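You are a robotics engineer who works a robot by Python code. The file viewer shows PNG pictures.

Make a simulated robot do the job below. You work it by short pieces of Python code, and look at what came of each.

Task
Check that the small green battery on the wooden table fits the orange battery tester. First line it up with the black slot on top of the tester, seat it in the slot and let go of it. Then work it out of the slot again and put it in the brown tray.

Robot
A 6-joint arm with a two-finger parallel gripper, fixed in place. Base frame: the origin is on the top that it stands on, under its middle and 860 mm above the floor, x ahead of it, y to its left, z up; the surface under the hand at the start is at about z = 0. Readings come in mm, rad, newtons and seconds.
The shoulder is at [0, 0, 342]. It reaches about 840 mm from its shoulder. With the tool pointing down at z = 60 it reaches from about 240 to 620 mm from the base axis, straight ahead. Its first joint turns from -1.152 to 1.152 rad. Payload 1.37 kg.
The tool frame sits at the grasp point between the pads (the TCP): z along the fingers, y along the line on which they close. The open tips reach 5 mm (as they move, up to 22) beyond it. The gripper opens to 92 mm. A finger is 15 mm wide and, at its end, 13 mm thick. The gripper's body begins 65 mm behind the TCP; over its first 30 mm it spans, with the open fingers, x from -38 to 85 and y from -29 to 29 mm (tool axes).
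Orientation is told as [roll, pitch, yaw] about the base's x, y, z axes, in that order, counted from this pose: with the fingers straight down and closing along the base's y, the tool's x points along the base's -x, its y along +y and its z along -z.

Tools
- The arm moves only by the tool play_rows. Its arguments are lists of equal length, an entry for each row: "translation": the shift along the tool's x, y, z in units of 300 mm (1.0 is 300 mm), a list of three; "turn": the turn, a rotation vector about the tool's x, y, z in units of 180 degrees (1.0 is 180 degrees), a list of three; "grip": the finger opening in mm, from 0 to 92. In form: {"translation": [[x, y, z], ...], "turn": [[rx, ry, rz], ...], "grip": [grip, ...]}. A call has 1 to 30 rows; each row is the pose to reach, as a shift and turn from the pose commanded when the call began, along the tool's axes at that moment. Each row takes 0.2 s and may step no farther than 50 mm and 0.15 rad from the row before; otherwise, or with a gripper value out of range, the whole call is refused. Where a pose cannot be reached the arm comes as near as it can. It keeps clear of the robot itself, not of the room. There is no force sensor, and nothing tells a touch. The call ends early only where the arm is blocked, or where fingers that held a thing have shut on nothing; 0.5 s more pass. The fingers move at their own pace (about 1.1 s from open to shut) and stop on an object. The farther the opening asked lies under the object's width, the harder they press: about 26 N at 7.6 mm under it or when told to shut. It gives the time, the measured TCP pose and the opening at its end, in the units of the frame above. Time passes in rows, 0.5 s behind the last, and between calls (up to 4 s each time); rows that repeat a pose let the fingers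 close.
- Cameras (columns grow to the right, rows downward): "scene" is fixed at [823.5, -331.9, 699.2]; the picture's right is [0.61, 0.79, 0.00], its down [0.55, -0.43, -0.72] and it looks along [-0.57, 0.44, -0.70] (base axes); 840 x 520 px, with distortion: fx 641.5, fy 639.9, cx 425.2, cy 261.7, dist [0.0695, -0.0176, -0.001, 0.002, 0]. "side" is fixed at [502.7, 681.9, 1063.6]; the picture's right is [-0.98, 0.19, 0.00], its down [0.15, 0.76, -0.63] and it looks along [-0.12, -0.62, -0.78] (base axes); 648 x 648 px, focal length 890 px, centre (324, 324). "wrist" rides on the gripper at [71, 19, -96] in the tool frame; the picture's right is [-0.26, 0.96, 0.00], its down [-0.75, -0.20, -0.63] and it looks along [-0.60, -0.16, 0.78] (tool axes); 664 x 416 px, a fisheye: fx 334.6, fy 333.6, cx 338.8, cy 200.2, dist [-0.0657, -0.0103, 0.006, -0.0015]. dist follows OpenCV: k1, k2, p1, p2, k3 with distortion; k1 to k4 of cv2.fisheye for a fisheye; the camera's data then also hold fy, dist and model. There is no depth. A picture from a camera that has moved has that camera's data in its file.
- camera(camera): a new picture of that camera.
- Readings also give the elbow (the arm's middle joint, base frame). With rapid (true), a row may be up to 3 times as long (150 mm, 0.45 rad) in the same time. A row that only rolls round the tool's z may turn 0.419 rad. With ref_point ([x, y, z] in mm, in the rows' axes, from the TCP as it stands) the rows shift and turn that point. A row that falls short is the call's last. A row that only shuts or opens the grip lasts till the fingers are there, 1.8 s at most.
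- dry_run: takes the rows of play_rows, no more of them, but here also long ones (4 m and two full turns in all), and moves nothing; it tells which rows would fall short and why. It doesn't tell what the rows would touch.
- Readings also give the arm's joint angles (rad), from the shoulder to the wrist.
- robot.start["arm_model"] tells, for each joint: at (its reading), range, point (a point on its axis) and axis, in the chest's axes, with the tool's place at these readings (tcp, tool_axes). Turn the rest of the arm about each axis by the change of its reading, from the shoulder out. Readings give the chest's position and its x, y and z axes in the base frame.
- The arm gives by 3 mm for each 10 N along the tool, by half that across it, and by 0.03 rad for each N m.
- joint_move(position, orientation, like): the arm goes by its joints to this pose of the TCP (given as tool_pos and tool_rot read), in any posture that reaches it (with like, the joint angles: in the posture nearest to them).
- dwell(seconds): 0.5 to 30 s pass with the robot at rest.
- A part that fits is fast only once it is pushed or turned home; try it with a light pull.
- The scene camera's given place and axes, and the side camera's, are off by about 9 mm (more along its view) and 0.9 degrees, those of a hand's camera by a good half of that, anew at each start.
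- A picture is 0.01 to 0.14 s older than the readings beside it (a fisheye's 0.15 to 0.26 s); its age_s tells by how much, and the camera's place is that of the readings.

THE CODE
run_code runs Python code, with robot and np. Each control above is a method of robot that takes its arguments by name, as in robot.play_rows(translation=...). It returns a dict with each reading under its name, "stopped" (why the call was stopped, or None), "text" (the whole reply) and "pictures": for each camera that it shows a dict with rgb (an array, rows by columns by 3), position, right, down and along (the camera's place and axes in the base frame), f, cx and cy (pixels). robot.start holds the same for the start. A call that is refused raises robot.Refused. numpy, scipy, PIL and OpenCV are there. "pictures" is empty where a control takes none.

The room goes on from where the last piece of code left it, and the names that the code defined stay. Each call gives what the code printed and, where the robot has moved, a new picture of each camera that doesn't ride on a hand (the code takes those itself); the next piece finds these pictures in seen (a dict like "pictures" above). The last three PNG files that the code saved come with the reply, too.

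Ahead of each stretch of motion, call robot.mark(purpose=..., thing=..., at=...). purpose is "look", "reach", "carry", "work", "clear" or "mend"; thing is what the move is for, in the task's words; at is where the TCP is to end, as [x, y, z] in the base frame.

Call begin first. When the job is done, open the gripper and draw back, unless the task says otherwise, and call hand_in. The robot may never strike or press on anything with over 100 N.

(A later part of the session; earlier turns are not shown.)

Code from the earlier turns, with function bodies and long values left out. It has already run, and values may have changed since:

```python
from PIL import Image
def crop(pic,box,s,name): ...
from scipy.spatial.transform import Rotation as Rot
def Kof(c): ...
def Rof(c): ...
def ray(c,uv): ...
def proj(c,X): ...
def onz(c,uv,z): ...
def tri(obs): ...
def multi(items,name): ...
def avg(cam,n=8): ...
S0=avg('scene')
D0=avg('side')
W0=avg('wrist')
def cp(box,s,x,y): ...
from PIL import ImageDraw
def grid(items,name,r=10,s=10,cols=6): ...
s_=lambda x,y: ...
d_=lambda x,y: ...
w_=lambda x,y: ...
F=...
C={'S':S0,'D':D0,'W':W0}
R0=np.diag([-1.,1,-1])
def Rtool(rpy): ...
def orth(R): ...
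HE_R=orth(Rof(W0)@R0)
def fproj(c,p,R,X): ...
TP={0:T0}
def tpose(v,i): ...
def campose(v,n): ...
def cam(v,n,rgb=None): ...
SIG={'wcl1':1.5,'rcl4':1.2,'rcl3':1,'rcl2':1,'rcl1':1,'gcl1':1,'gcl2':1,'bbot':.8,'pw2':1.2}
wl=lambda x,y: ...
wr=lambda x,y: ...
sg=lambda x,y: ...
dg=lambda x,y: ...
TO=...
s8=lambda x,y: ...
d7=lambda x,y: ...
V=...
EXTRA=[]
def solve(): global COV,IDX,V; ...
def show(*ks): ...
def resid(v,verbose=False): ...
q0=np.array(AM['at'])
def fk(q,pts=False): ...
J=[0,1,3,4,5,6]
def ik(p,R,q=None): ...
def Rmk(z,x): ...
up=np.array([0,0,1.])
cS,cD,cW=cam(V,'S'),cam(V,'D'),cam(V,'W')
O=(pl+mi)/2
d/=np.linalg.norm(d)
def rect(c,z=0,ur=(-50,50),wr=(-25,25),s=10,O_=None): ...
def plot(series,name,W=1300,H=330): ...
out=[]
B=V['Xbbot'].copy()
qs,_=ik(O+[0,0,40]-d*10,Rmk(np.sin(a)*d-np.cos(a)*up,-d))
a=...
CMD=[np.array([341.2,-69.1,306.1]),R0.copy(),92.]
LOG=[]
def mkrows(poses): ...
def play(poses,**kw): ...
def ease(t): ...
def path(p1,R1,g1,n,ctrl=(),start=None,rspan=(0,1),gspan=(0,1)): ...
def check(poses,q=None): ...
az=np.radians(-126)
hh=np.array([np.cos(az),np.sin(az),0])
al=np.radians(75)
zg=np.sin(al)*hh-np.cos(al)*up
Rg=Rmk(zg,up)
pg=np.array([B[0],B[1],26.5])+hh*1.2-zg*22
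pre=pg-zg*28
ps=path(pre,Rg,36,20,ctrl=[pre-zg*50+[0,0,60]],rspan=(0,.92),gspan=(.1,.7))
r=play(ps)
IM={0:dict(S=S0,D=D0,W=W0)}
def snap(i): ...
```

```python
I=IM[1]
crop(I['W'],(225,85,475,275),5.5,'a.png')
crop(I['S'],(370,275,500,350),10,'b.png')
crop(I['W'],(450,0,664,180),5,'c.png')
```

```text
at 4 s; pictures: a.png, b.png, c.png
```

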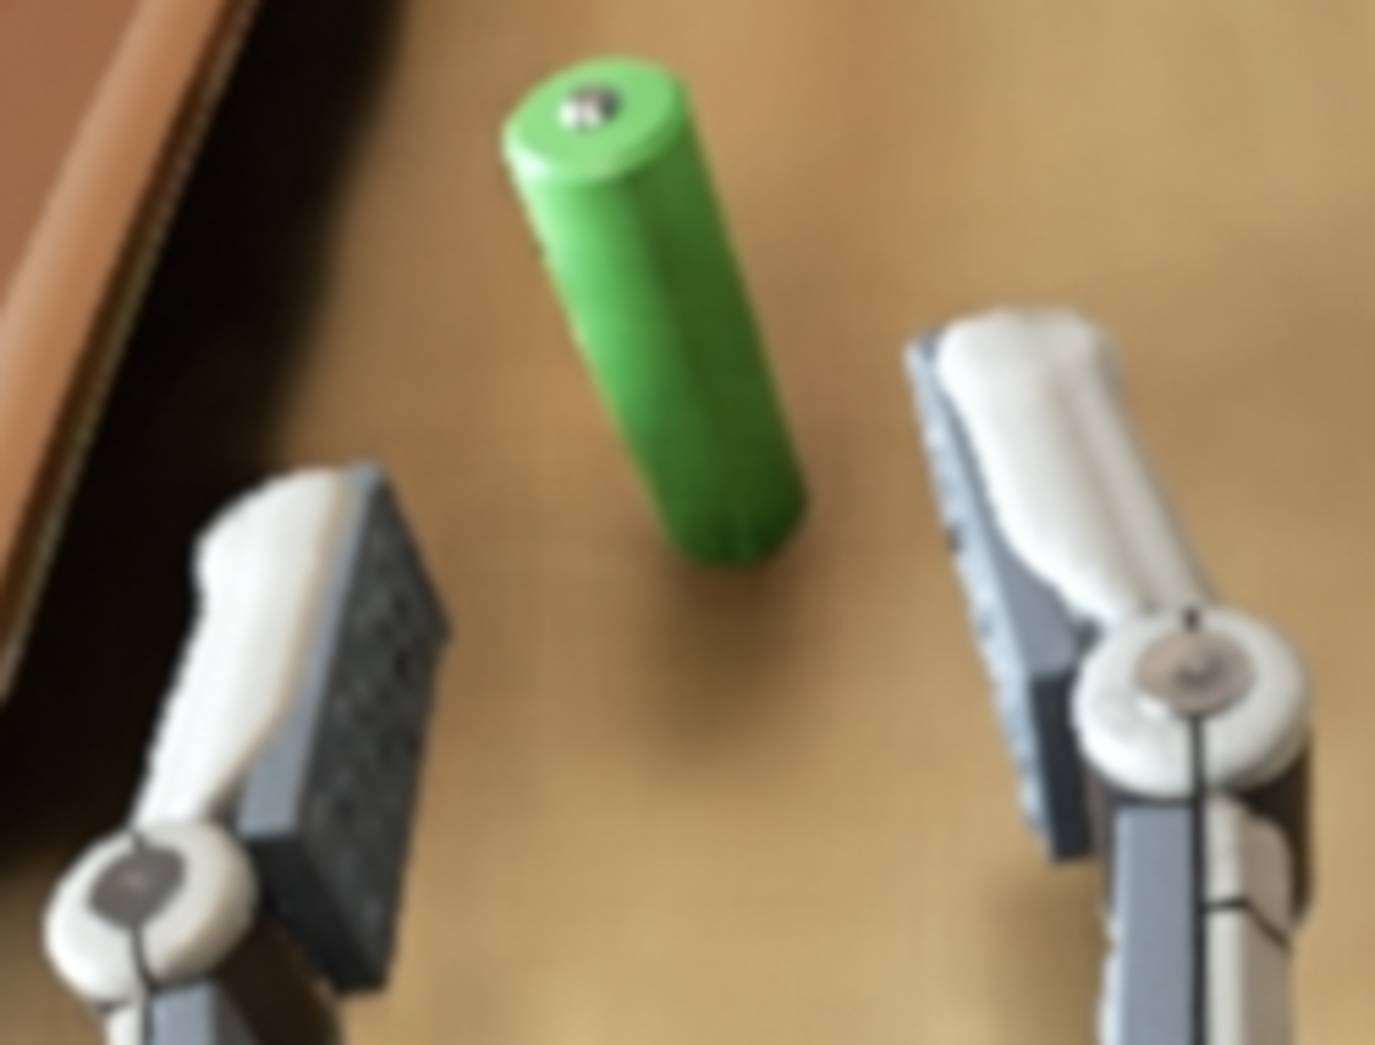

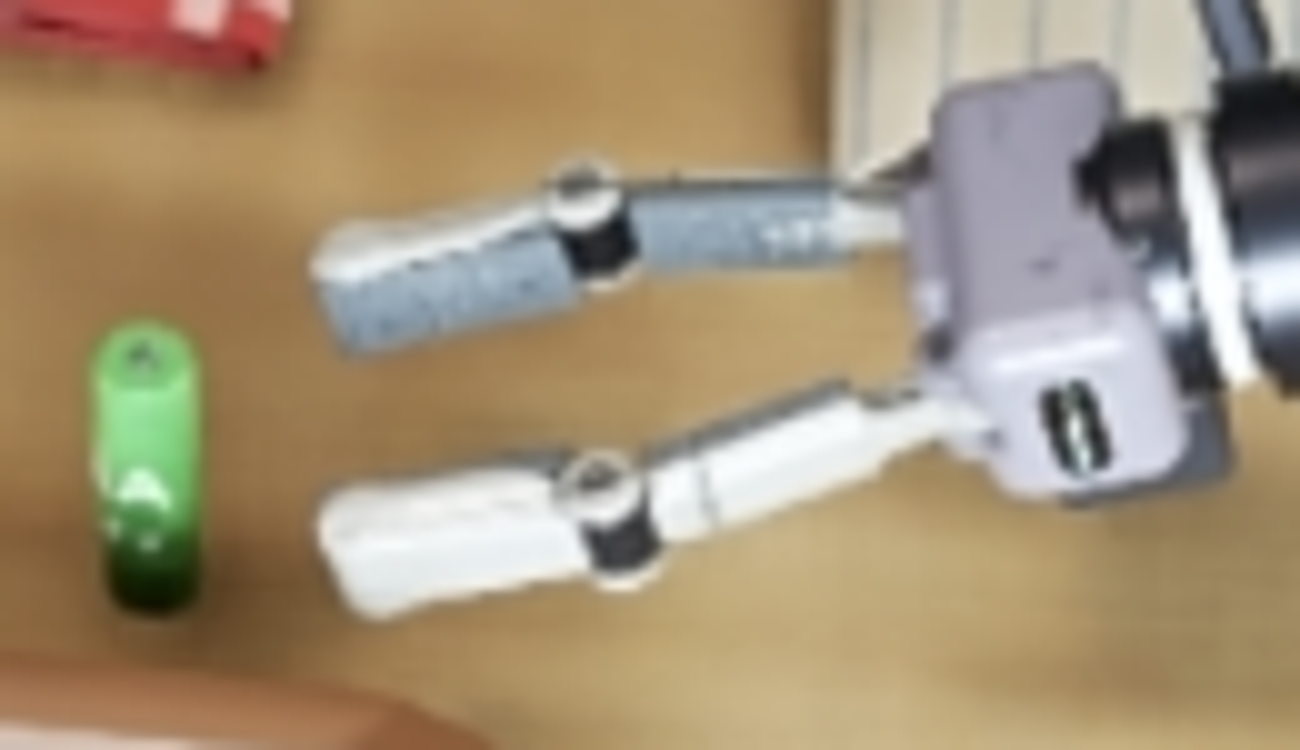

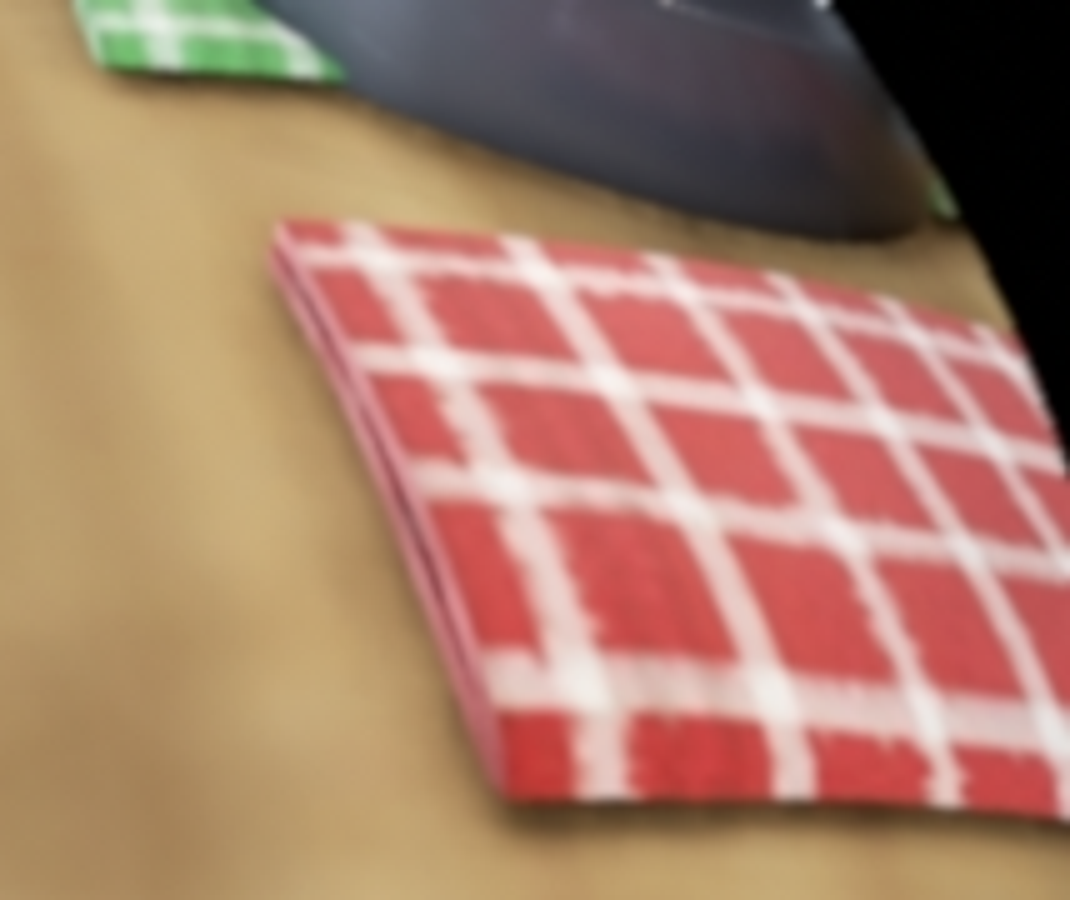

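```python
from scipy.ndimage import gaussian_filter,map_coordinates
from scipy.optimize import minimize
w1=lambda x,y:cp((225,85),5.5,x,y);s1=lambda x,y:cp((370,275),10,x,y);w1c=lambda x,y:cp((450,0),5,x,y)
F['btop']['W1']=w1(596,117);F['bbot']['W1']=w1(738,508);SIG['bbotW1']=1.
F['rcl1']['W1']=w1c(278,220);F['rcl2']['W1']=w1c(505,795);F['gcl2']['W1']=w1c(103,66);SIG['rcl2W1']=2.5;SIG['rcl1W1']=2
V['tip1']=np.array([7.5,17.8,20]);V['hin1']=np.array([9.,27.5,-18])
TO+=[('W1',1,'tip1',(1,-1),w1(378,462),1.2),('W1',1,'tip1',(-1,-1),w1(452,628),1.2),('W1',1,'tip1',(1,1),w1(903,345),1.2),
('W1',1,'hin1',(1,-1),w1(137,885),.7),('W1',1,'hin1',(1,1),w1(1195,672),.7),
('S',1,'hin1',(1,-1),s1(598,478),.4),('S',1,'hin1',(1,1),s1(581,185),.4),('S',1,'tip1',(1,1),s1(313,280),.8),('S',1,'tip1',(-1,1),s1(345,358),.8)]
def ex1(v,add,cpz):
    add('f1',((v['tip1']-v['hin1'])-(v['tip']-v['hin']))/.2);add('f1x',(v['hin1'][0]-v['hin'][0])/.05);add('f1y',(v['tip'][1]-v['tip1'][1]-28.1)/.2)
EXTRA.append(ex1)
TP[1]=((CMD[0]+r['tool_pos'])/2,CMD[1].copy())
solve()
def peak(rgb,uv,s):
    g=gaussian_filter(rgb[...,1].astype(float),s)
    return minimize(lambda p:-map_coordinates(g,[[p[1]],[p[0]]],order=3)[0],uv,method='Nelder-Mead',options=dict(initial_simplex=np.array([uv,uv+[.5,0],uv+[0,.5]]),xatol=.02,fatol=.1)).x
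it=[]
for j,p_ in enumerate([(585,690),(512,485),(380,262),(772,700),(612,383),(927,712),(845,535),(677,290)]):
    uv=w1c(*p_);X=onz(cam(V,'W1'),uv,5.5);o={'W1':uv}
    for n in'SD':
        u0=proj(cam(V,n),X)[0];o[n]=peak(C[n]['rgb'],u0,1.6);it.append((str(j)+n,C[n],o[n]));print(o[n]-u0,end='')
    F['x%d'%j]=o;V['Xx%d'%j]=X;SIG['x%dW1'%j]=1
grid(it,'a.png')
solve();show('S','D','W','T0','T1','tip','hin','tip1','hin1','Xbtop','Xbbot','XplusA','XplusB','XminA','XminB','Xcross')
p,R=tpose(V,1);print(R.T@(V['Xbtop']-p),R.T@(V['Xbbot']-p))
```

```text
cost 39.58834273440489 251 117
W [-0.5 -1.4  1.8 -0.7  0.2 -0.3]
py2W [-2.   1.9]
Wtip(1, -1) [ 1.8 -0.3]
[ 0.803 -0.518][-1.049  0.097][3.324 0.056][-4.496  0.34 ][ 3.806 -0.2  ][-3.996  1.222][ 0.66  -0.374][-0.687  0.273][2.953 0.067][-3.958  0.633][0.663 0.342][-1.346  0.534][1.292 0.817][-3.919 -0.35 ][3.941 0.484][-5.212  1.377]cost 42.03475110443816 299 141
py2W [-2.1  2. ]
Wtip(1, -1) [ 1.8 -0.2]
S [  7.4   -7.45 -15.79  -7.5  -14.86   0.74] +- [1.4 1.7 2.3 1.8 1.5 2. ]
D [-0.19 -3.55  3.14  7.17 -2.41  3.43] +- [3.3 2.9 2.8 2.4 2.7 1.7]
W [-1.73 -4.76 10.74 -4.15  1.1  -2.19] +- [0.3 0.5 0.8 2.7 2.4 1.7]
T0 [-0.02 -0.12  0.02 -0.81  0.17  0.66] +- [0.4 0.4 0.4 1.4 1.4 1.4]
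T1 [-0.13  0.1  -0.05 -0.18 -0.31 -0.81] +- [0.4 0.4 0.4 1.5 1.4 1.5]
tip [ 7.58 46.47  4.49] +- [0.2 0.3 0.7]
hin [  8.81  56.02 -34.45] +- [0.5 0.3 0.8]
tip1 [ 7.57 18.35 20.74] +- [0.2 0.3 0.7]
hin1 [  8.8   27.91 -18.24] +- [0.5 0.2 0.8]
Xbtop [332.63   0.21  47.06] +- [0.5 0.6 0.6]
Xbbot [332.61   0.2   -0.13] +- [0.5 0.6 0.4]
XplusA [613.7   76.11  32.88] +- [1.1 1.2 1.4]
XplusB [628.59  91.53  32.98] +- [1.2 1.2 1.4]
XminA [658.61  31.34  32.46] +- [1.2 1.2 1.5]
XminB [673.49  46.14  33.13] +- [1.2 1.2 1.5]
Xcross [613.23  91.18  22.85] +- [1.1 1.2 1.4]
[19.649  0.083 42.83 ] [-25.934   0.114  55.067]
at 4 s; pictures: a.png
```

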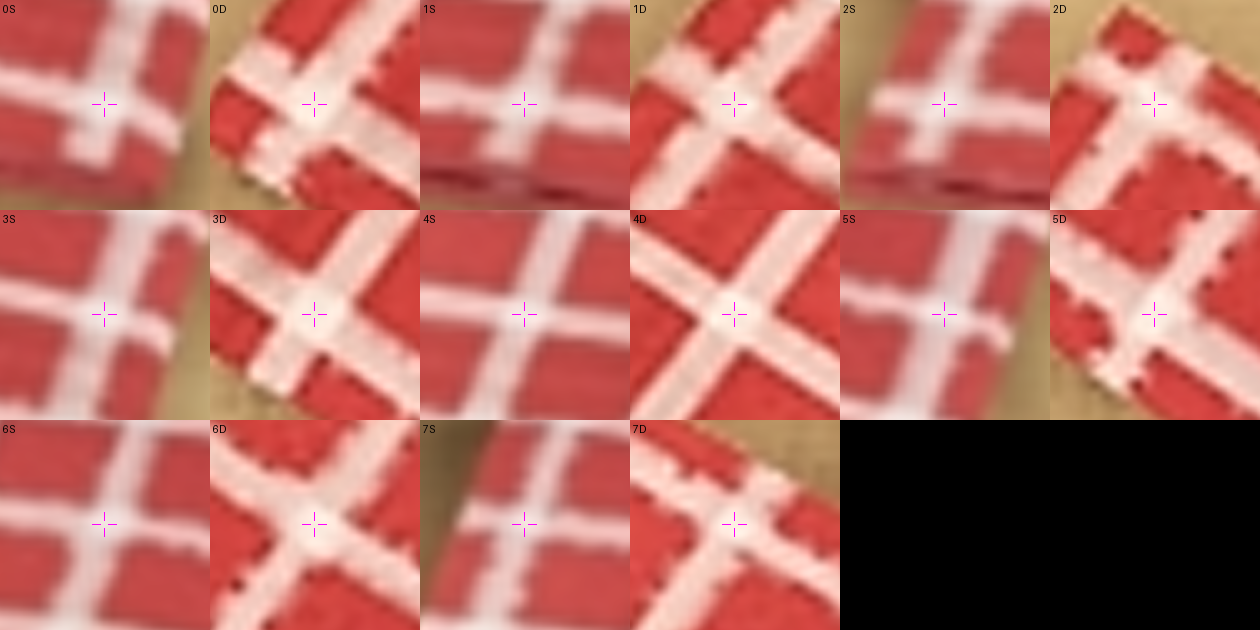

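```python
pg=CMD[0]+Rg@[0,0.1,27.3]
robot.mark(purpose='reach',thing='small green battery',at=pg.round(1).tolist())
ps=path(pg,Rg,28,5)+[(pg,Rg,0)]
r=play(ps)
snap(2);I=IM[2]
crop(I['W'],(250,110,450,290),5.5,'a.png');crop(I['S'],(360,275,490,350),10,'b.png')
```

```text
time_s: 6.4
tool_pos: [343.1, 15.8, 31.9]
tool_rot: [-0.01, 1.307, 0.936]
gripper_width: 13.4
joint angles: [-0.354, 1.499, 0.0, 1.297, -0.569, 1.599, -0.187]
elbow: [336.6, 124.8, 337.3]
joints allow a turn about the tool's z of: [3.142, -2.793]
chest position: [0.1, -0.2, 342.6]
chest axes: [[1.0, 0.0, 0.0], [0.0, 1.0, 0.0], [0.0, 0.0, 1.0]]
cmd [344.455  16.559  32.375] err [-1.355 -0.759 -0.475] [ 0.078 -3.276  3.179]
wrist in cmd tool [ 71.073  19.444 -94.56 ] [1.704 0.111 3.626]
at 6 s; pictures: scene, side, a.png, b.png
```

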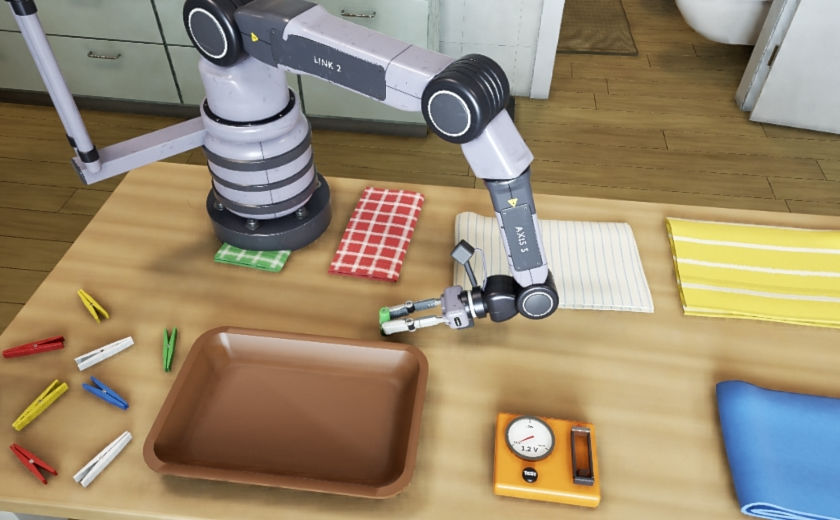

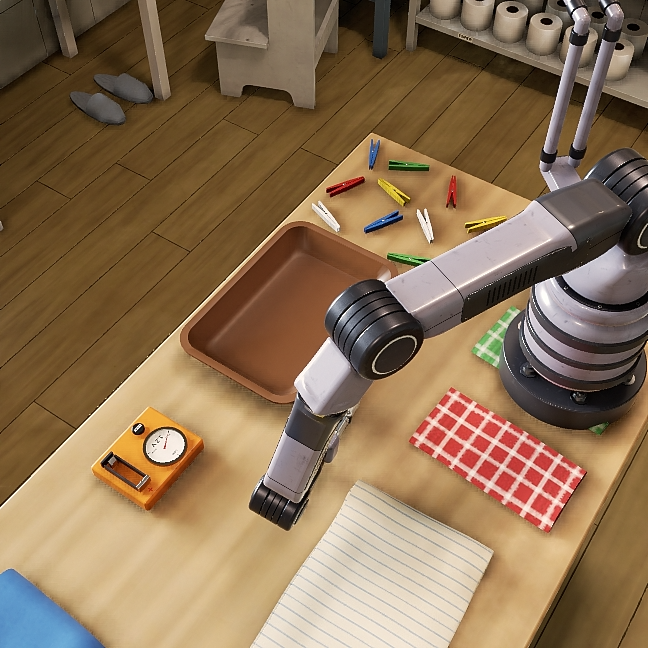

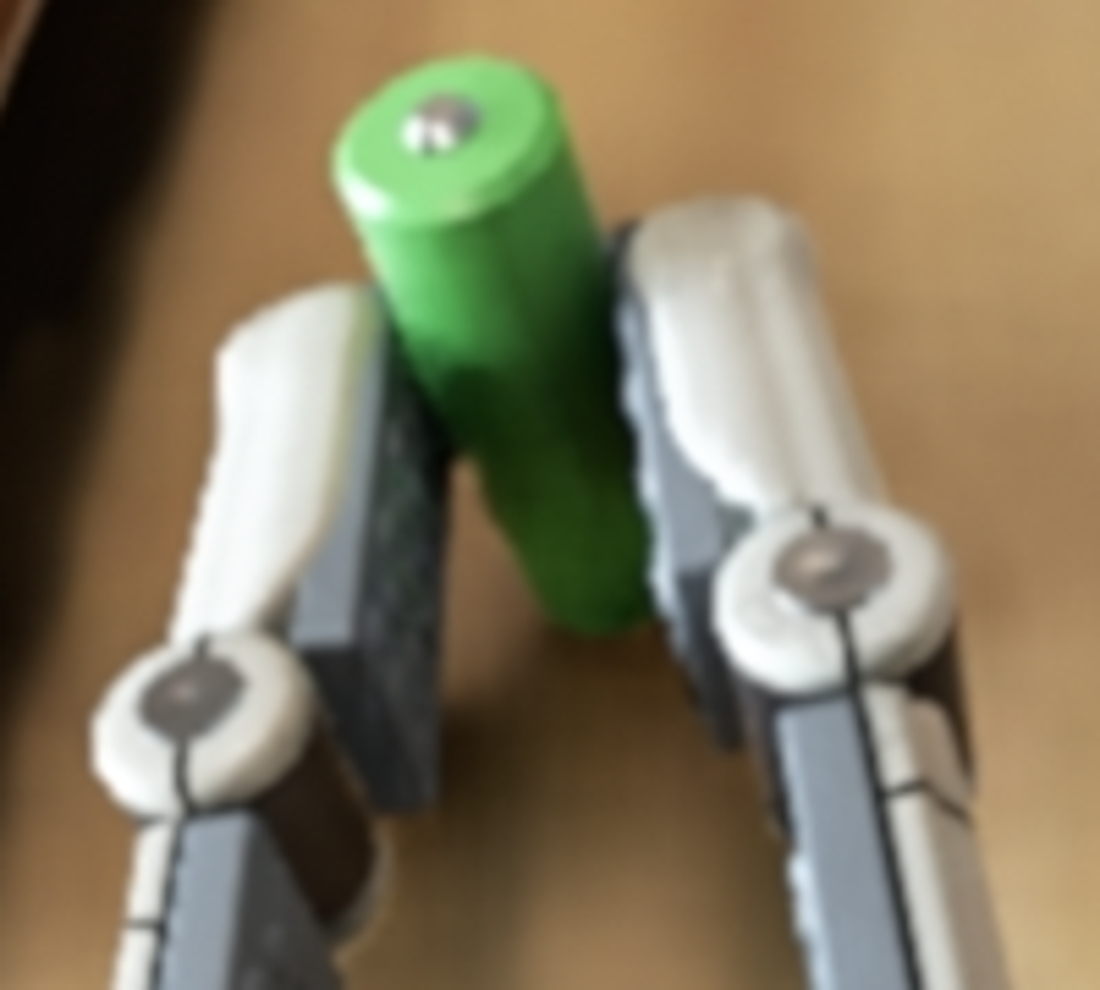

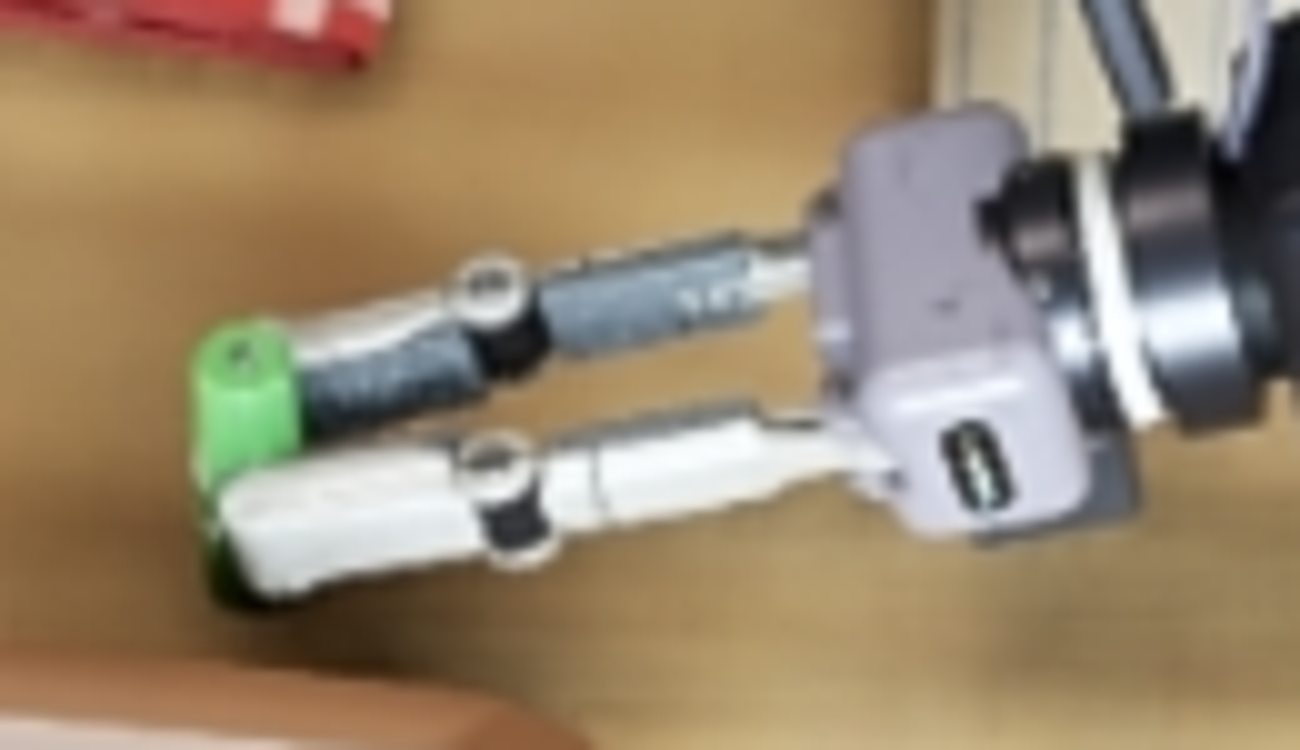

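```python
w2=lambda x,y:cp((250,110),5.5,x,y);s2=lambda x,y:cp((360,275),10,x,y)
TP[2]=((CMD[0]+r['tool_pos'])/2,Rot.from_rotvec([0,-.0025,.002]).as_matrix()@CMD[1])
V['hin2']=np.array([8.8,16.7,-17.3])
TO+=[('W2',2,'hin2',(1,-1),w2(192,696),.7),('W2',2,'hin2',(1,1),w2(832,567),.7),('S',2,'hin2',(1,-1),s2(490,458),.4),('S',2,'hin2',(1,1),s2(487,282),.4)]
EXTRA.append(lambda v,add,cpz:add('f2x',(v['hin2'][0]-v['hin'][0])/.05))
F['btop2']={'W2':w2(447,136),'S':s2(243,358)};V['Xbtop2']=V['Xbtop'].copy()
for j in range(8):
    u0=proj(cam(V,'W2'),V['Xx%d'%j])[0]
    if 10<u0[0]<650 and u0[1]>10:
        u=peak(I['W']['rgb'],u0,4);print(j,u-u0);F['x%d'%j]['W2']=u;SIG['x%dW2'%j]=1.2
solve();show('W','T1','T2','tip','hin','hin2','Xbtop','Xbtop2')
p,R=tpose(V,2);bP=R.T@(V['Xbtop2']-p);bM=R.T@(V['Xbbot']-p);print(bP,bM,'tipz',V['hin2'][2]+V['tip'][2]-V['hin'][2])
def cyl(a,b,rad=7.05,n=24):
    ax=(b-a)/np.linalg.norm(b-a);u=np.cross(ax,[.3,.5,.1]);u/=np.linalg.norm(u);v=np.cross(ax,u);t=np.linspace(0,2*np.pi,n+1)[:,None]
    ring=rad*(np.cos(t)*u+np.sin(t)*v);return [a+ring,b+ring,(a+b)/2+ring]
def overlay(c,rgb,box,s,lines,gam=1,col=(255,0,255)):
    im=Image.fromarray((255*(rgb/255.)**gam).astype(np.uint8)).crop(box);im=im.resize((int(im.width*s),int(im.height*s)),Image.BICUBIC);dr=ImageDraw.Draw(im)
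    for L in lines:
        uv=(fproj(c,c['position'],Rof(c),np.array(L))+.5-box[:2])*s;dr.line([tuple(x) for x in uv],fill=col)
    return im
overlay(cam(V,'W2'),I['W']['rgb'],(290,110,400,240),7,cyl(V['Xbtop2'],V['Xbbot']),.7).save('a.png')
pl=(V['XplusA']+V['XplusB'])/2;mi=(V['XminA']+V['XminB'])/2
O=(pl+mi)/2;O[2]=V['Xcross'][2];d=mi-pl;d[2]=0;d/=np.linalg.norm(d);e=np.cross(up,d);print(O,d)
def SL(u,w,h):return O+u*d+w*e+h*up
def Rb(b):
    a=np.radians(b);return Rmk(np.sin(a)*d-np.cos(a)*up,-d)
bP[1]=0;bM[1]=0
Rh=Rb(10);ph=SL(-33,0,55)-Rh@bP
ps=path(ph,Rh,0,22,ctrl=[CMD[0]+[0,0,110],ph+[-50,10,90]],rspan=(.1,.95))
check(ps);print(robot.dry_run(**mkrows(ps))['text'])
```

```text
0 [ 1.863 -3.526]
1 [ 0.864 -2.359]
2 [ 1.343 -2.318]
3 [ 1.907 -2.711]
4 [ 0.657 -2.88 ]
6 [-2.651 -4.585]
7 [-1.649 -3.659]
cost 51.00572890673311 332 153
W [-0.5 -1.3  1.8 -0.8  0.2 -0.5]
py2W [-2.1  2.1]
x6W2 [1.8 1.4]
W [-1.74 -4.57 10.87 -4.68  1.01 -2.96] +- [0.3 0.5 0.7 2.6 2.3 1.6]
T1 [-0.36  0.07  0.26  0.03  0.46 -0.32] +- [0.4 0.3 0.4 1.5 1.4 1.4]
T2 [ 0.28  0.09 -0.55 -0.37 -1.37 -1.04] +- [0.4 0.3 0.4 1.5 1.6 1.5]
tip [ 7.57 46.41  4.33] +- [0.2 0.3 0.7]
hin [  8.68  55.96 -34.49] +- [0.5 0.3 0.7]
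hin2 [  8.68  16.68 -17.1 ] +- [0.5 0.2 0.7]
Xbtop [332.51   0.27  47.3 ] +- [0.5 0.6 0.6]
Xbtop2 [332.4    0.29  47.42] +- [0.6 0.8 0.8]
[20.445  0.001 14.965] [-25.363   0.079  27.32 ] tipz 21.7200148324031
[643.28   61.372  23.185] [ 0.706 -0.708  0.   ]
[344.5  16.6  34.4] 0.0 step 2.0 0.000 [-0.35  1.5   1.3  -0.57  1.6  -0.19] er 0.0 low 14.5
[344.8  16.7  40. ] 0.0 step 5.6 0.000 [-0.35  1.48  1.31 -0.57  1.6  -0.19] er 0.0 low 20.1
[346.2  17.   48.6] 0.0 step 8.8 0.011 [-0.35  1.46  1.33 -0.56  1.61 -0.19] er 0.0 low 28.9
[349.6  18.   59.6] 0.0 step 11.5 0.044 [-0.34  1.42  1.34 -0.55  1.6  -0.17] er 0.0 low 40.9
[355.8  19.6  72.2] 0.0 step 14.2 0.074 [-0.33  1.38  1.35 -0.52  1.6  -0.14] er 0.0 low 55.2
[365.7  22.3  85.6] 0.0 step 16.8 0.100 [-0.31  1.34  1.33 -0.49  1.6  -0.09] er 0.0 low 68.9
[379.5  25.9  99.1] 0.0 step 19.6 0.122 [-0.29  1.3   1.3  -0.45  1.6  -0.05] er 0.0 low 80.5
[397.4  30.5 111.8] 0.0 step 22.4 0.140 [-0.27  1.26  1.25 -0.4   1.6   0.01] er 0.0 low 91.3
[418.9  36.  123.2] 0.0 step 24.9 0.154 [-0.24  1.24  1.19 -0.35  1.61  0.08] er 0.0 low 100.8
[443.3  42.  132.5] 0.0 step 26.8 0.164 [-0.22  1.23  1.1  -0.3   1.6   0.16] er 0.0 low 108.6
[469.7  48.2 139.4] 0.0 step 27.9 0.170 [-0.21  1.23  1.01 -0.25  1.59  0.24] er 0.0 low 114.2
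[496.7  54.3 143.5] 0.0 step 28.0 0.172 [-0.19  1.23  0.92 -0.21  1.56  0.34] er 0.0 low 117.6
[523.2  59.9 144.7] 0.0 step 27.1 0.170 [-0.18  1.25  0.83 -0.18  1.52  0.44] er 0.0 low 118.5
[547.9  64.7 143.1] 0.0 step 25.3 0.164 [-0.17  1.26  0.77 -0.15  1.46  0.54] er 0.0 low 117.2
[570.   68.4 139. ] 0.0 step 22.8 0.155 [-0.16  1.28  0.73 -0.13  1.38  0.64] er 0.0 low 113.7
[588.8  71.1 132.8] 0.0 step 19.9 0.141 [-0.16  1.28  0.72 -0.13  1.29  0.74] er 0.0 low 108.5
[603.9  72.7 125.2] 0.0 step 17.0 0.124 [-0.16  1.29  0.73 -0.13  1.19  0.83] er 0.0 low 101.4
[615.3  73.3 117. ] 0.0 step 14.1 0.102 [-0.16  1.29  0.75 -0.14  1.09  0.92] er 0.0 low 93.4
[623.4  73.3 109.1] 0.0 step 11.3 0.077 [-0.16  1.3   0.77 -0.16  1.02  0.98] er 0.0 low 85.8
[628.6  72.9 102.5] 0.0 step 8.4 0.047 [-0.16  1.31  0.78 -0.17  0.97  1.02] er 0.0 low 79.5
[631.4  72.5  98.1] 0.0 step 5.3 0.014 [-0.16  1.32  0.76 -0.17  0.96  1.04] er 0.0 low 75.1
[632.4  72.3  96.5] 0.0 step 1.9 0.000 [-0.16  1.33  0.75 -0.17  0.97  1.04] er 0.0 low 73.5
every row is in reach
at 6 s; pictures: scene, side, a.png
```

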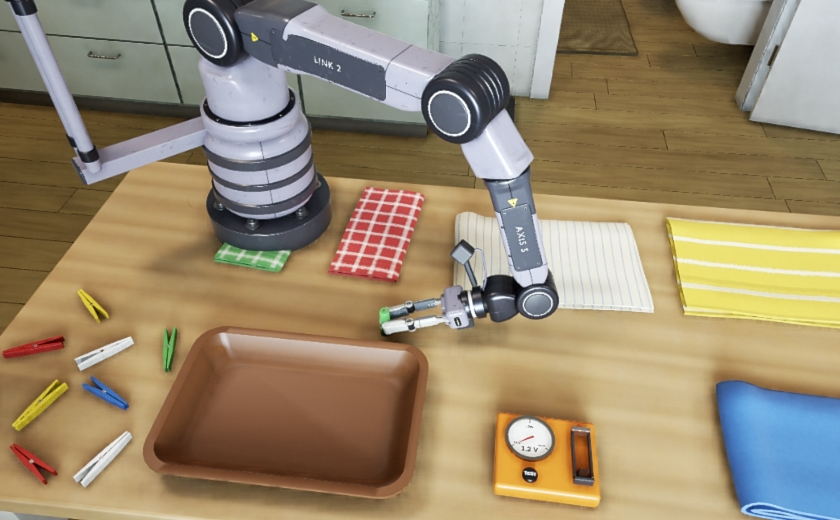

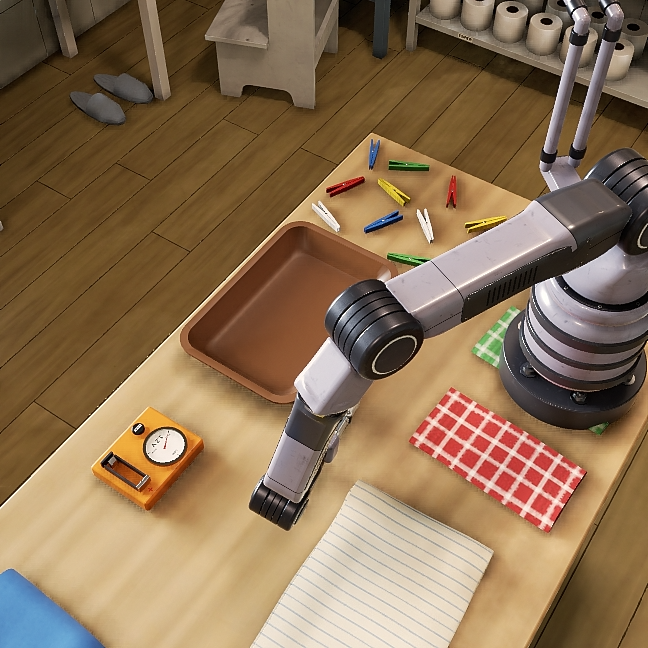

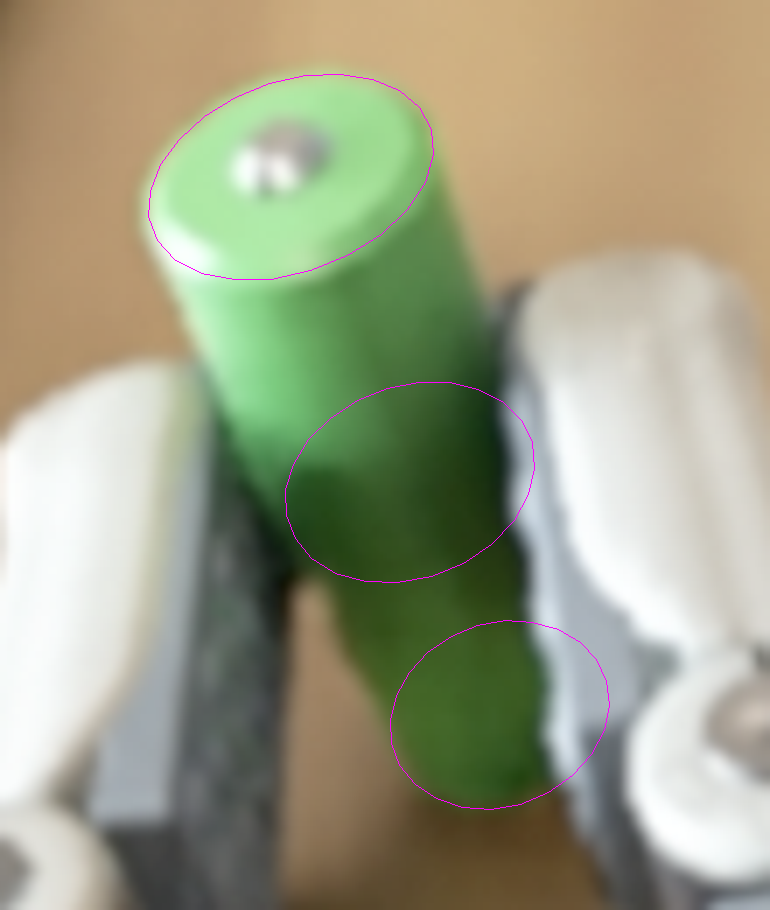

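```python
ps=path(ph,Rh,0,26,ctrl=[CMD[0]+[0,0,110],ph+[-50,10,70]],rspan=(.08,.98))
robot.mark(purpose='carry',thing='small green battery, lined up over the black slot',at=ph.round(1).tolist())
r=play(ps)
snap(3);I=IM[3]
crop(I['W'],(0,0,664,416),2,'a.png');crop(I['W'],(270,30,420,250),5,'b.png')
multi([(I['S'],(555,320,655,500),6),(I['D'],(60,380,170,520),6)],'c.png')
```

```text
time_s: 12.0
tool_pos: [632.1, 73.1, 96.4]
tool_rot: [-0.001, -0.174, -0.78]
gripper_width: 13.4
joint angles: [-0.157, 1.33, 0.0, 0.747, -0.169, 0.969, 1.028]
elbow: [349.9, 53.5, 400.2]
joints allow a turn about the tool's z of: [1.92, -4.014]
chest position: [0.1, -0.2, 342.6]
chest axes: [[1.0, 0.0, 0.0], [0.0, 1.0, 0.0], [0.0, 0.0, 1.0]]
cmd [632.364  72.325  96.473] err [-0.264  0.775 -0.073] [-0.322  1.073  6.939]
wrist in cmd tool [ 70.563  18.81  -95.734] [ 0.336 -0.174  8.084]
at 12 s; pictures: scene, side, a.png, b.png, c.png
```

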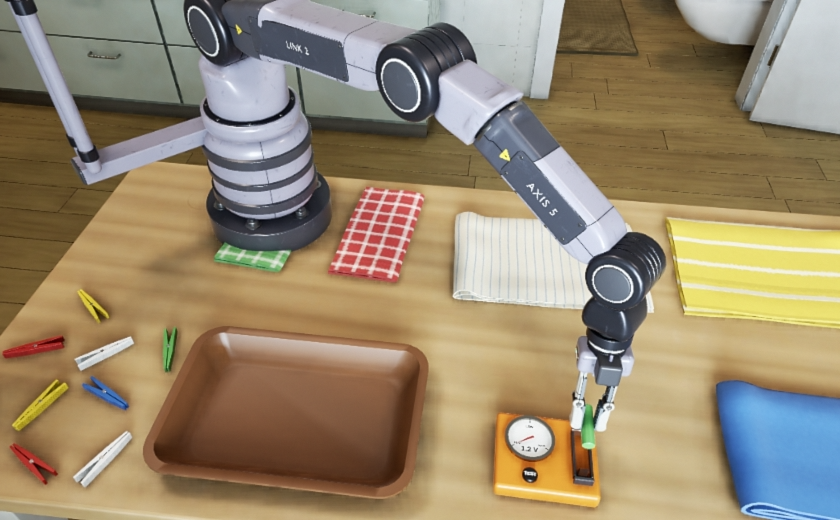

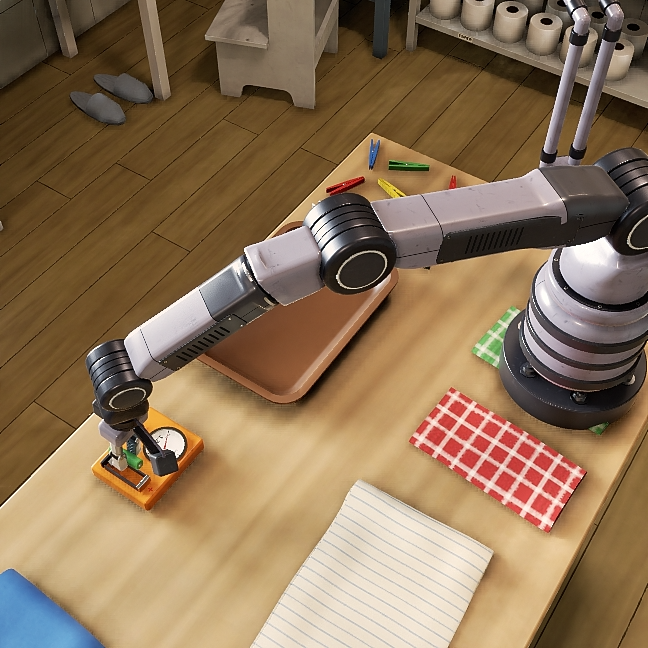

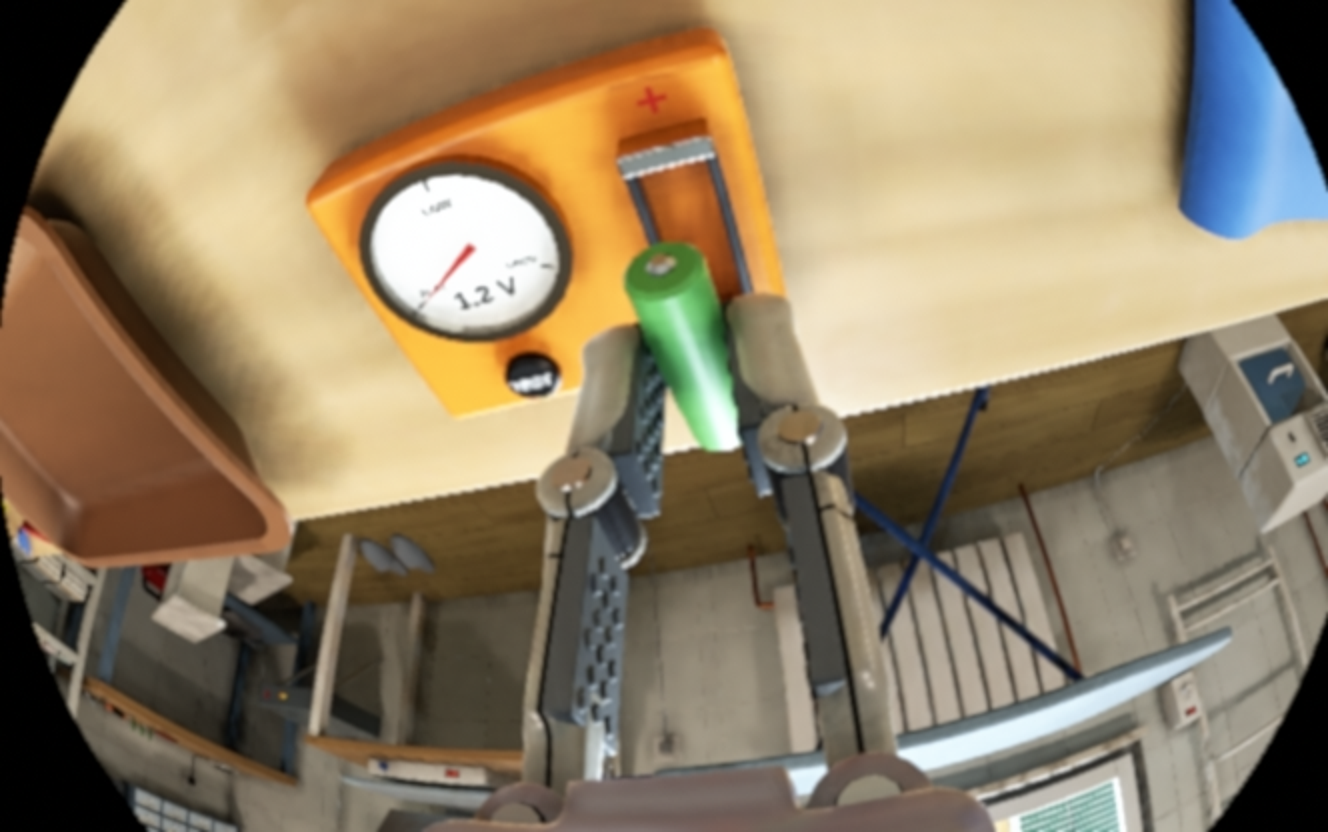

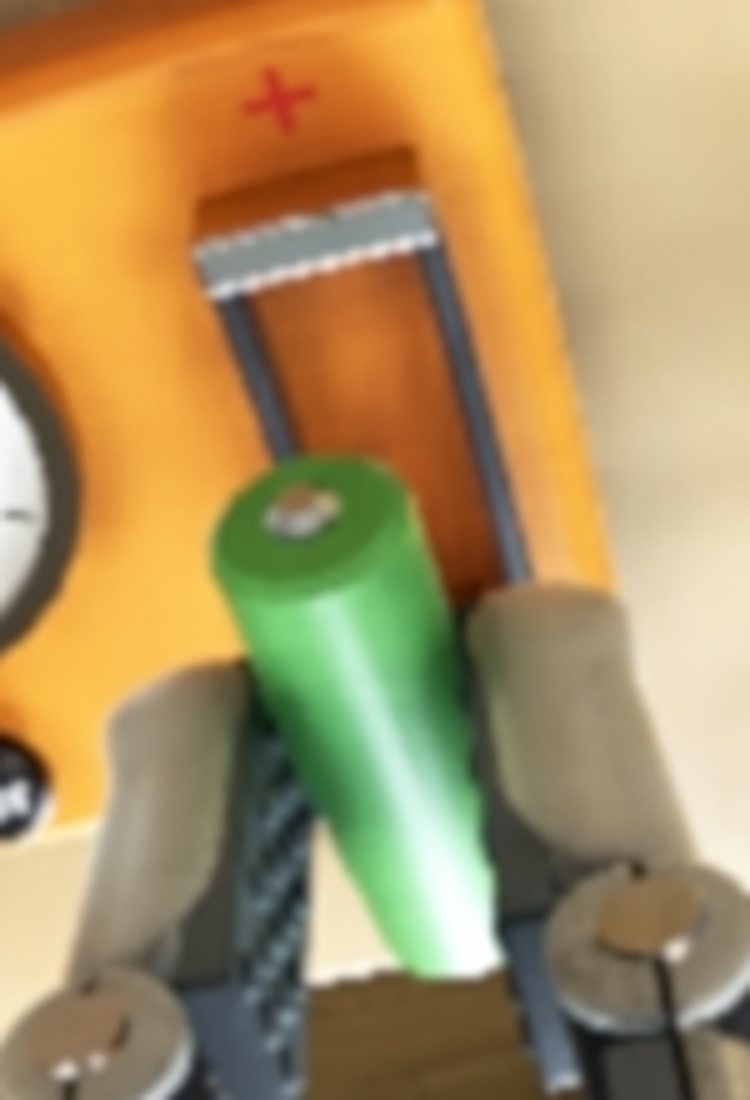

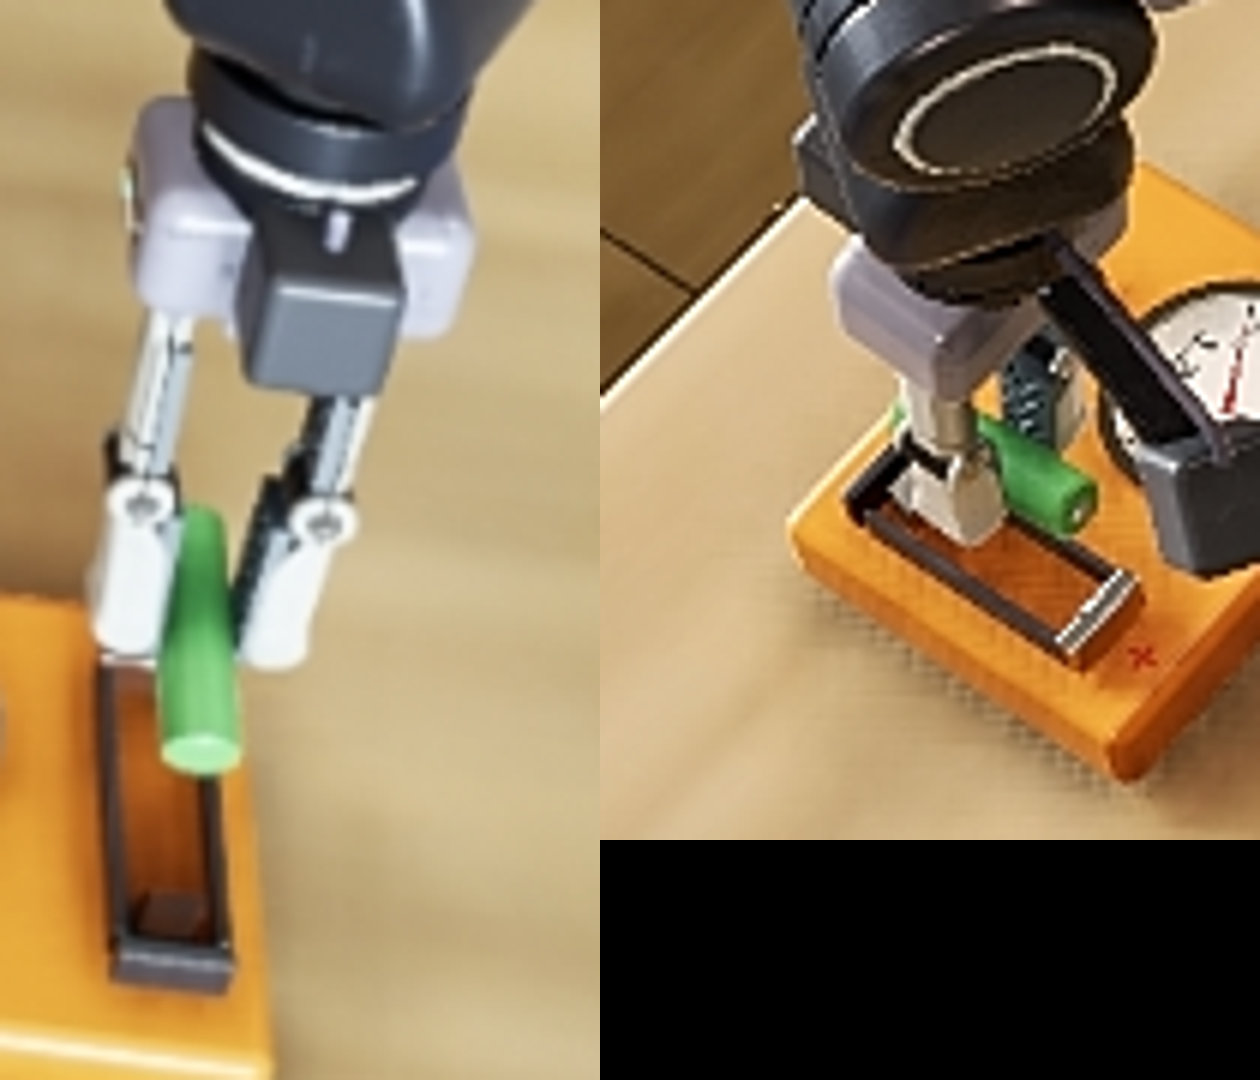

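```python
def settp(i):
    r=LOG[-1][0];Rm=Rtool(r['tool_rot']);Rw=orth(Rof(IM[i]['W'])).T@HE_R
    TP[i]=((CMD[0]+r['tool_pos'])/2,orth(Rm+Rw))
settp(3)
crop(I['W'],(295,35,395,160),9,'a.png')
multi([(I['S'],(565,390,620,455),12),(I['D'],(110,440,160,505),12)],'b.png')
multi([(I['W'],(175,70,295,205),6),(S0,(500,410,560,490),10)],'c.png')
```

```text
at 12 s; pictures: a.png, b.png, c.png
```

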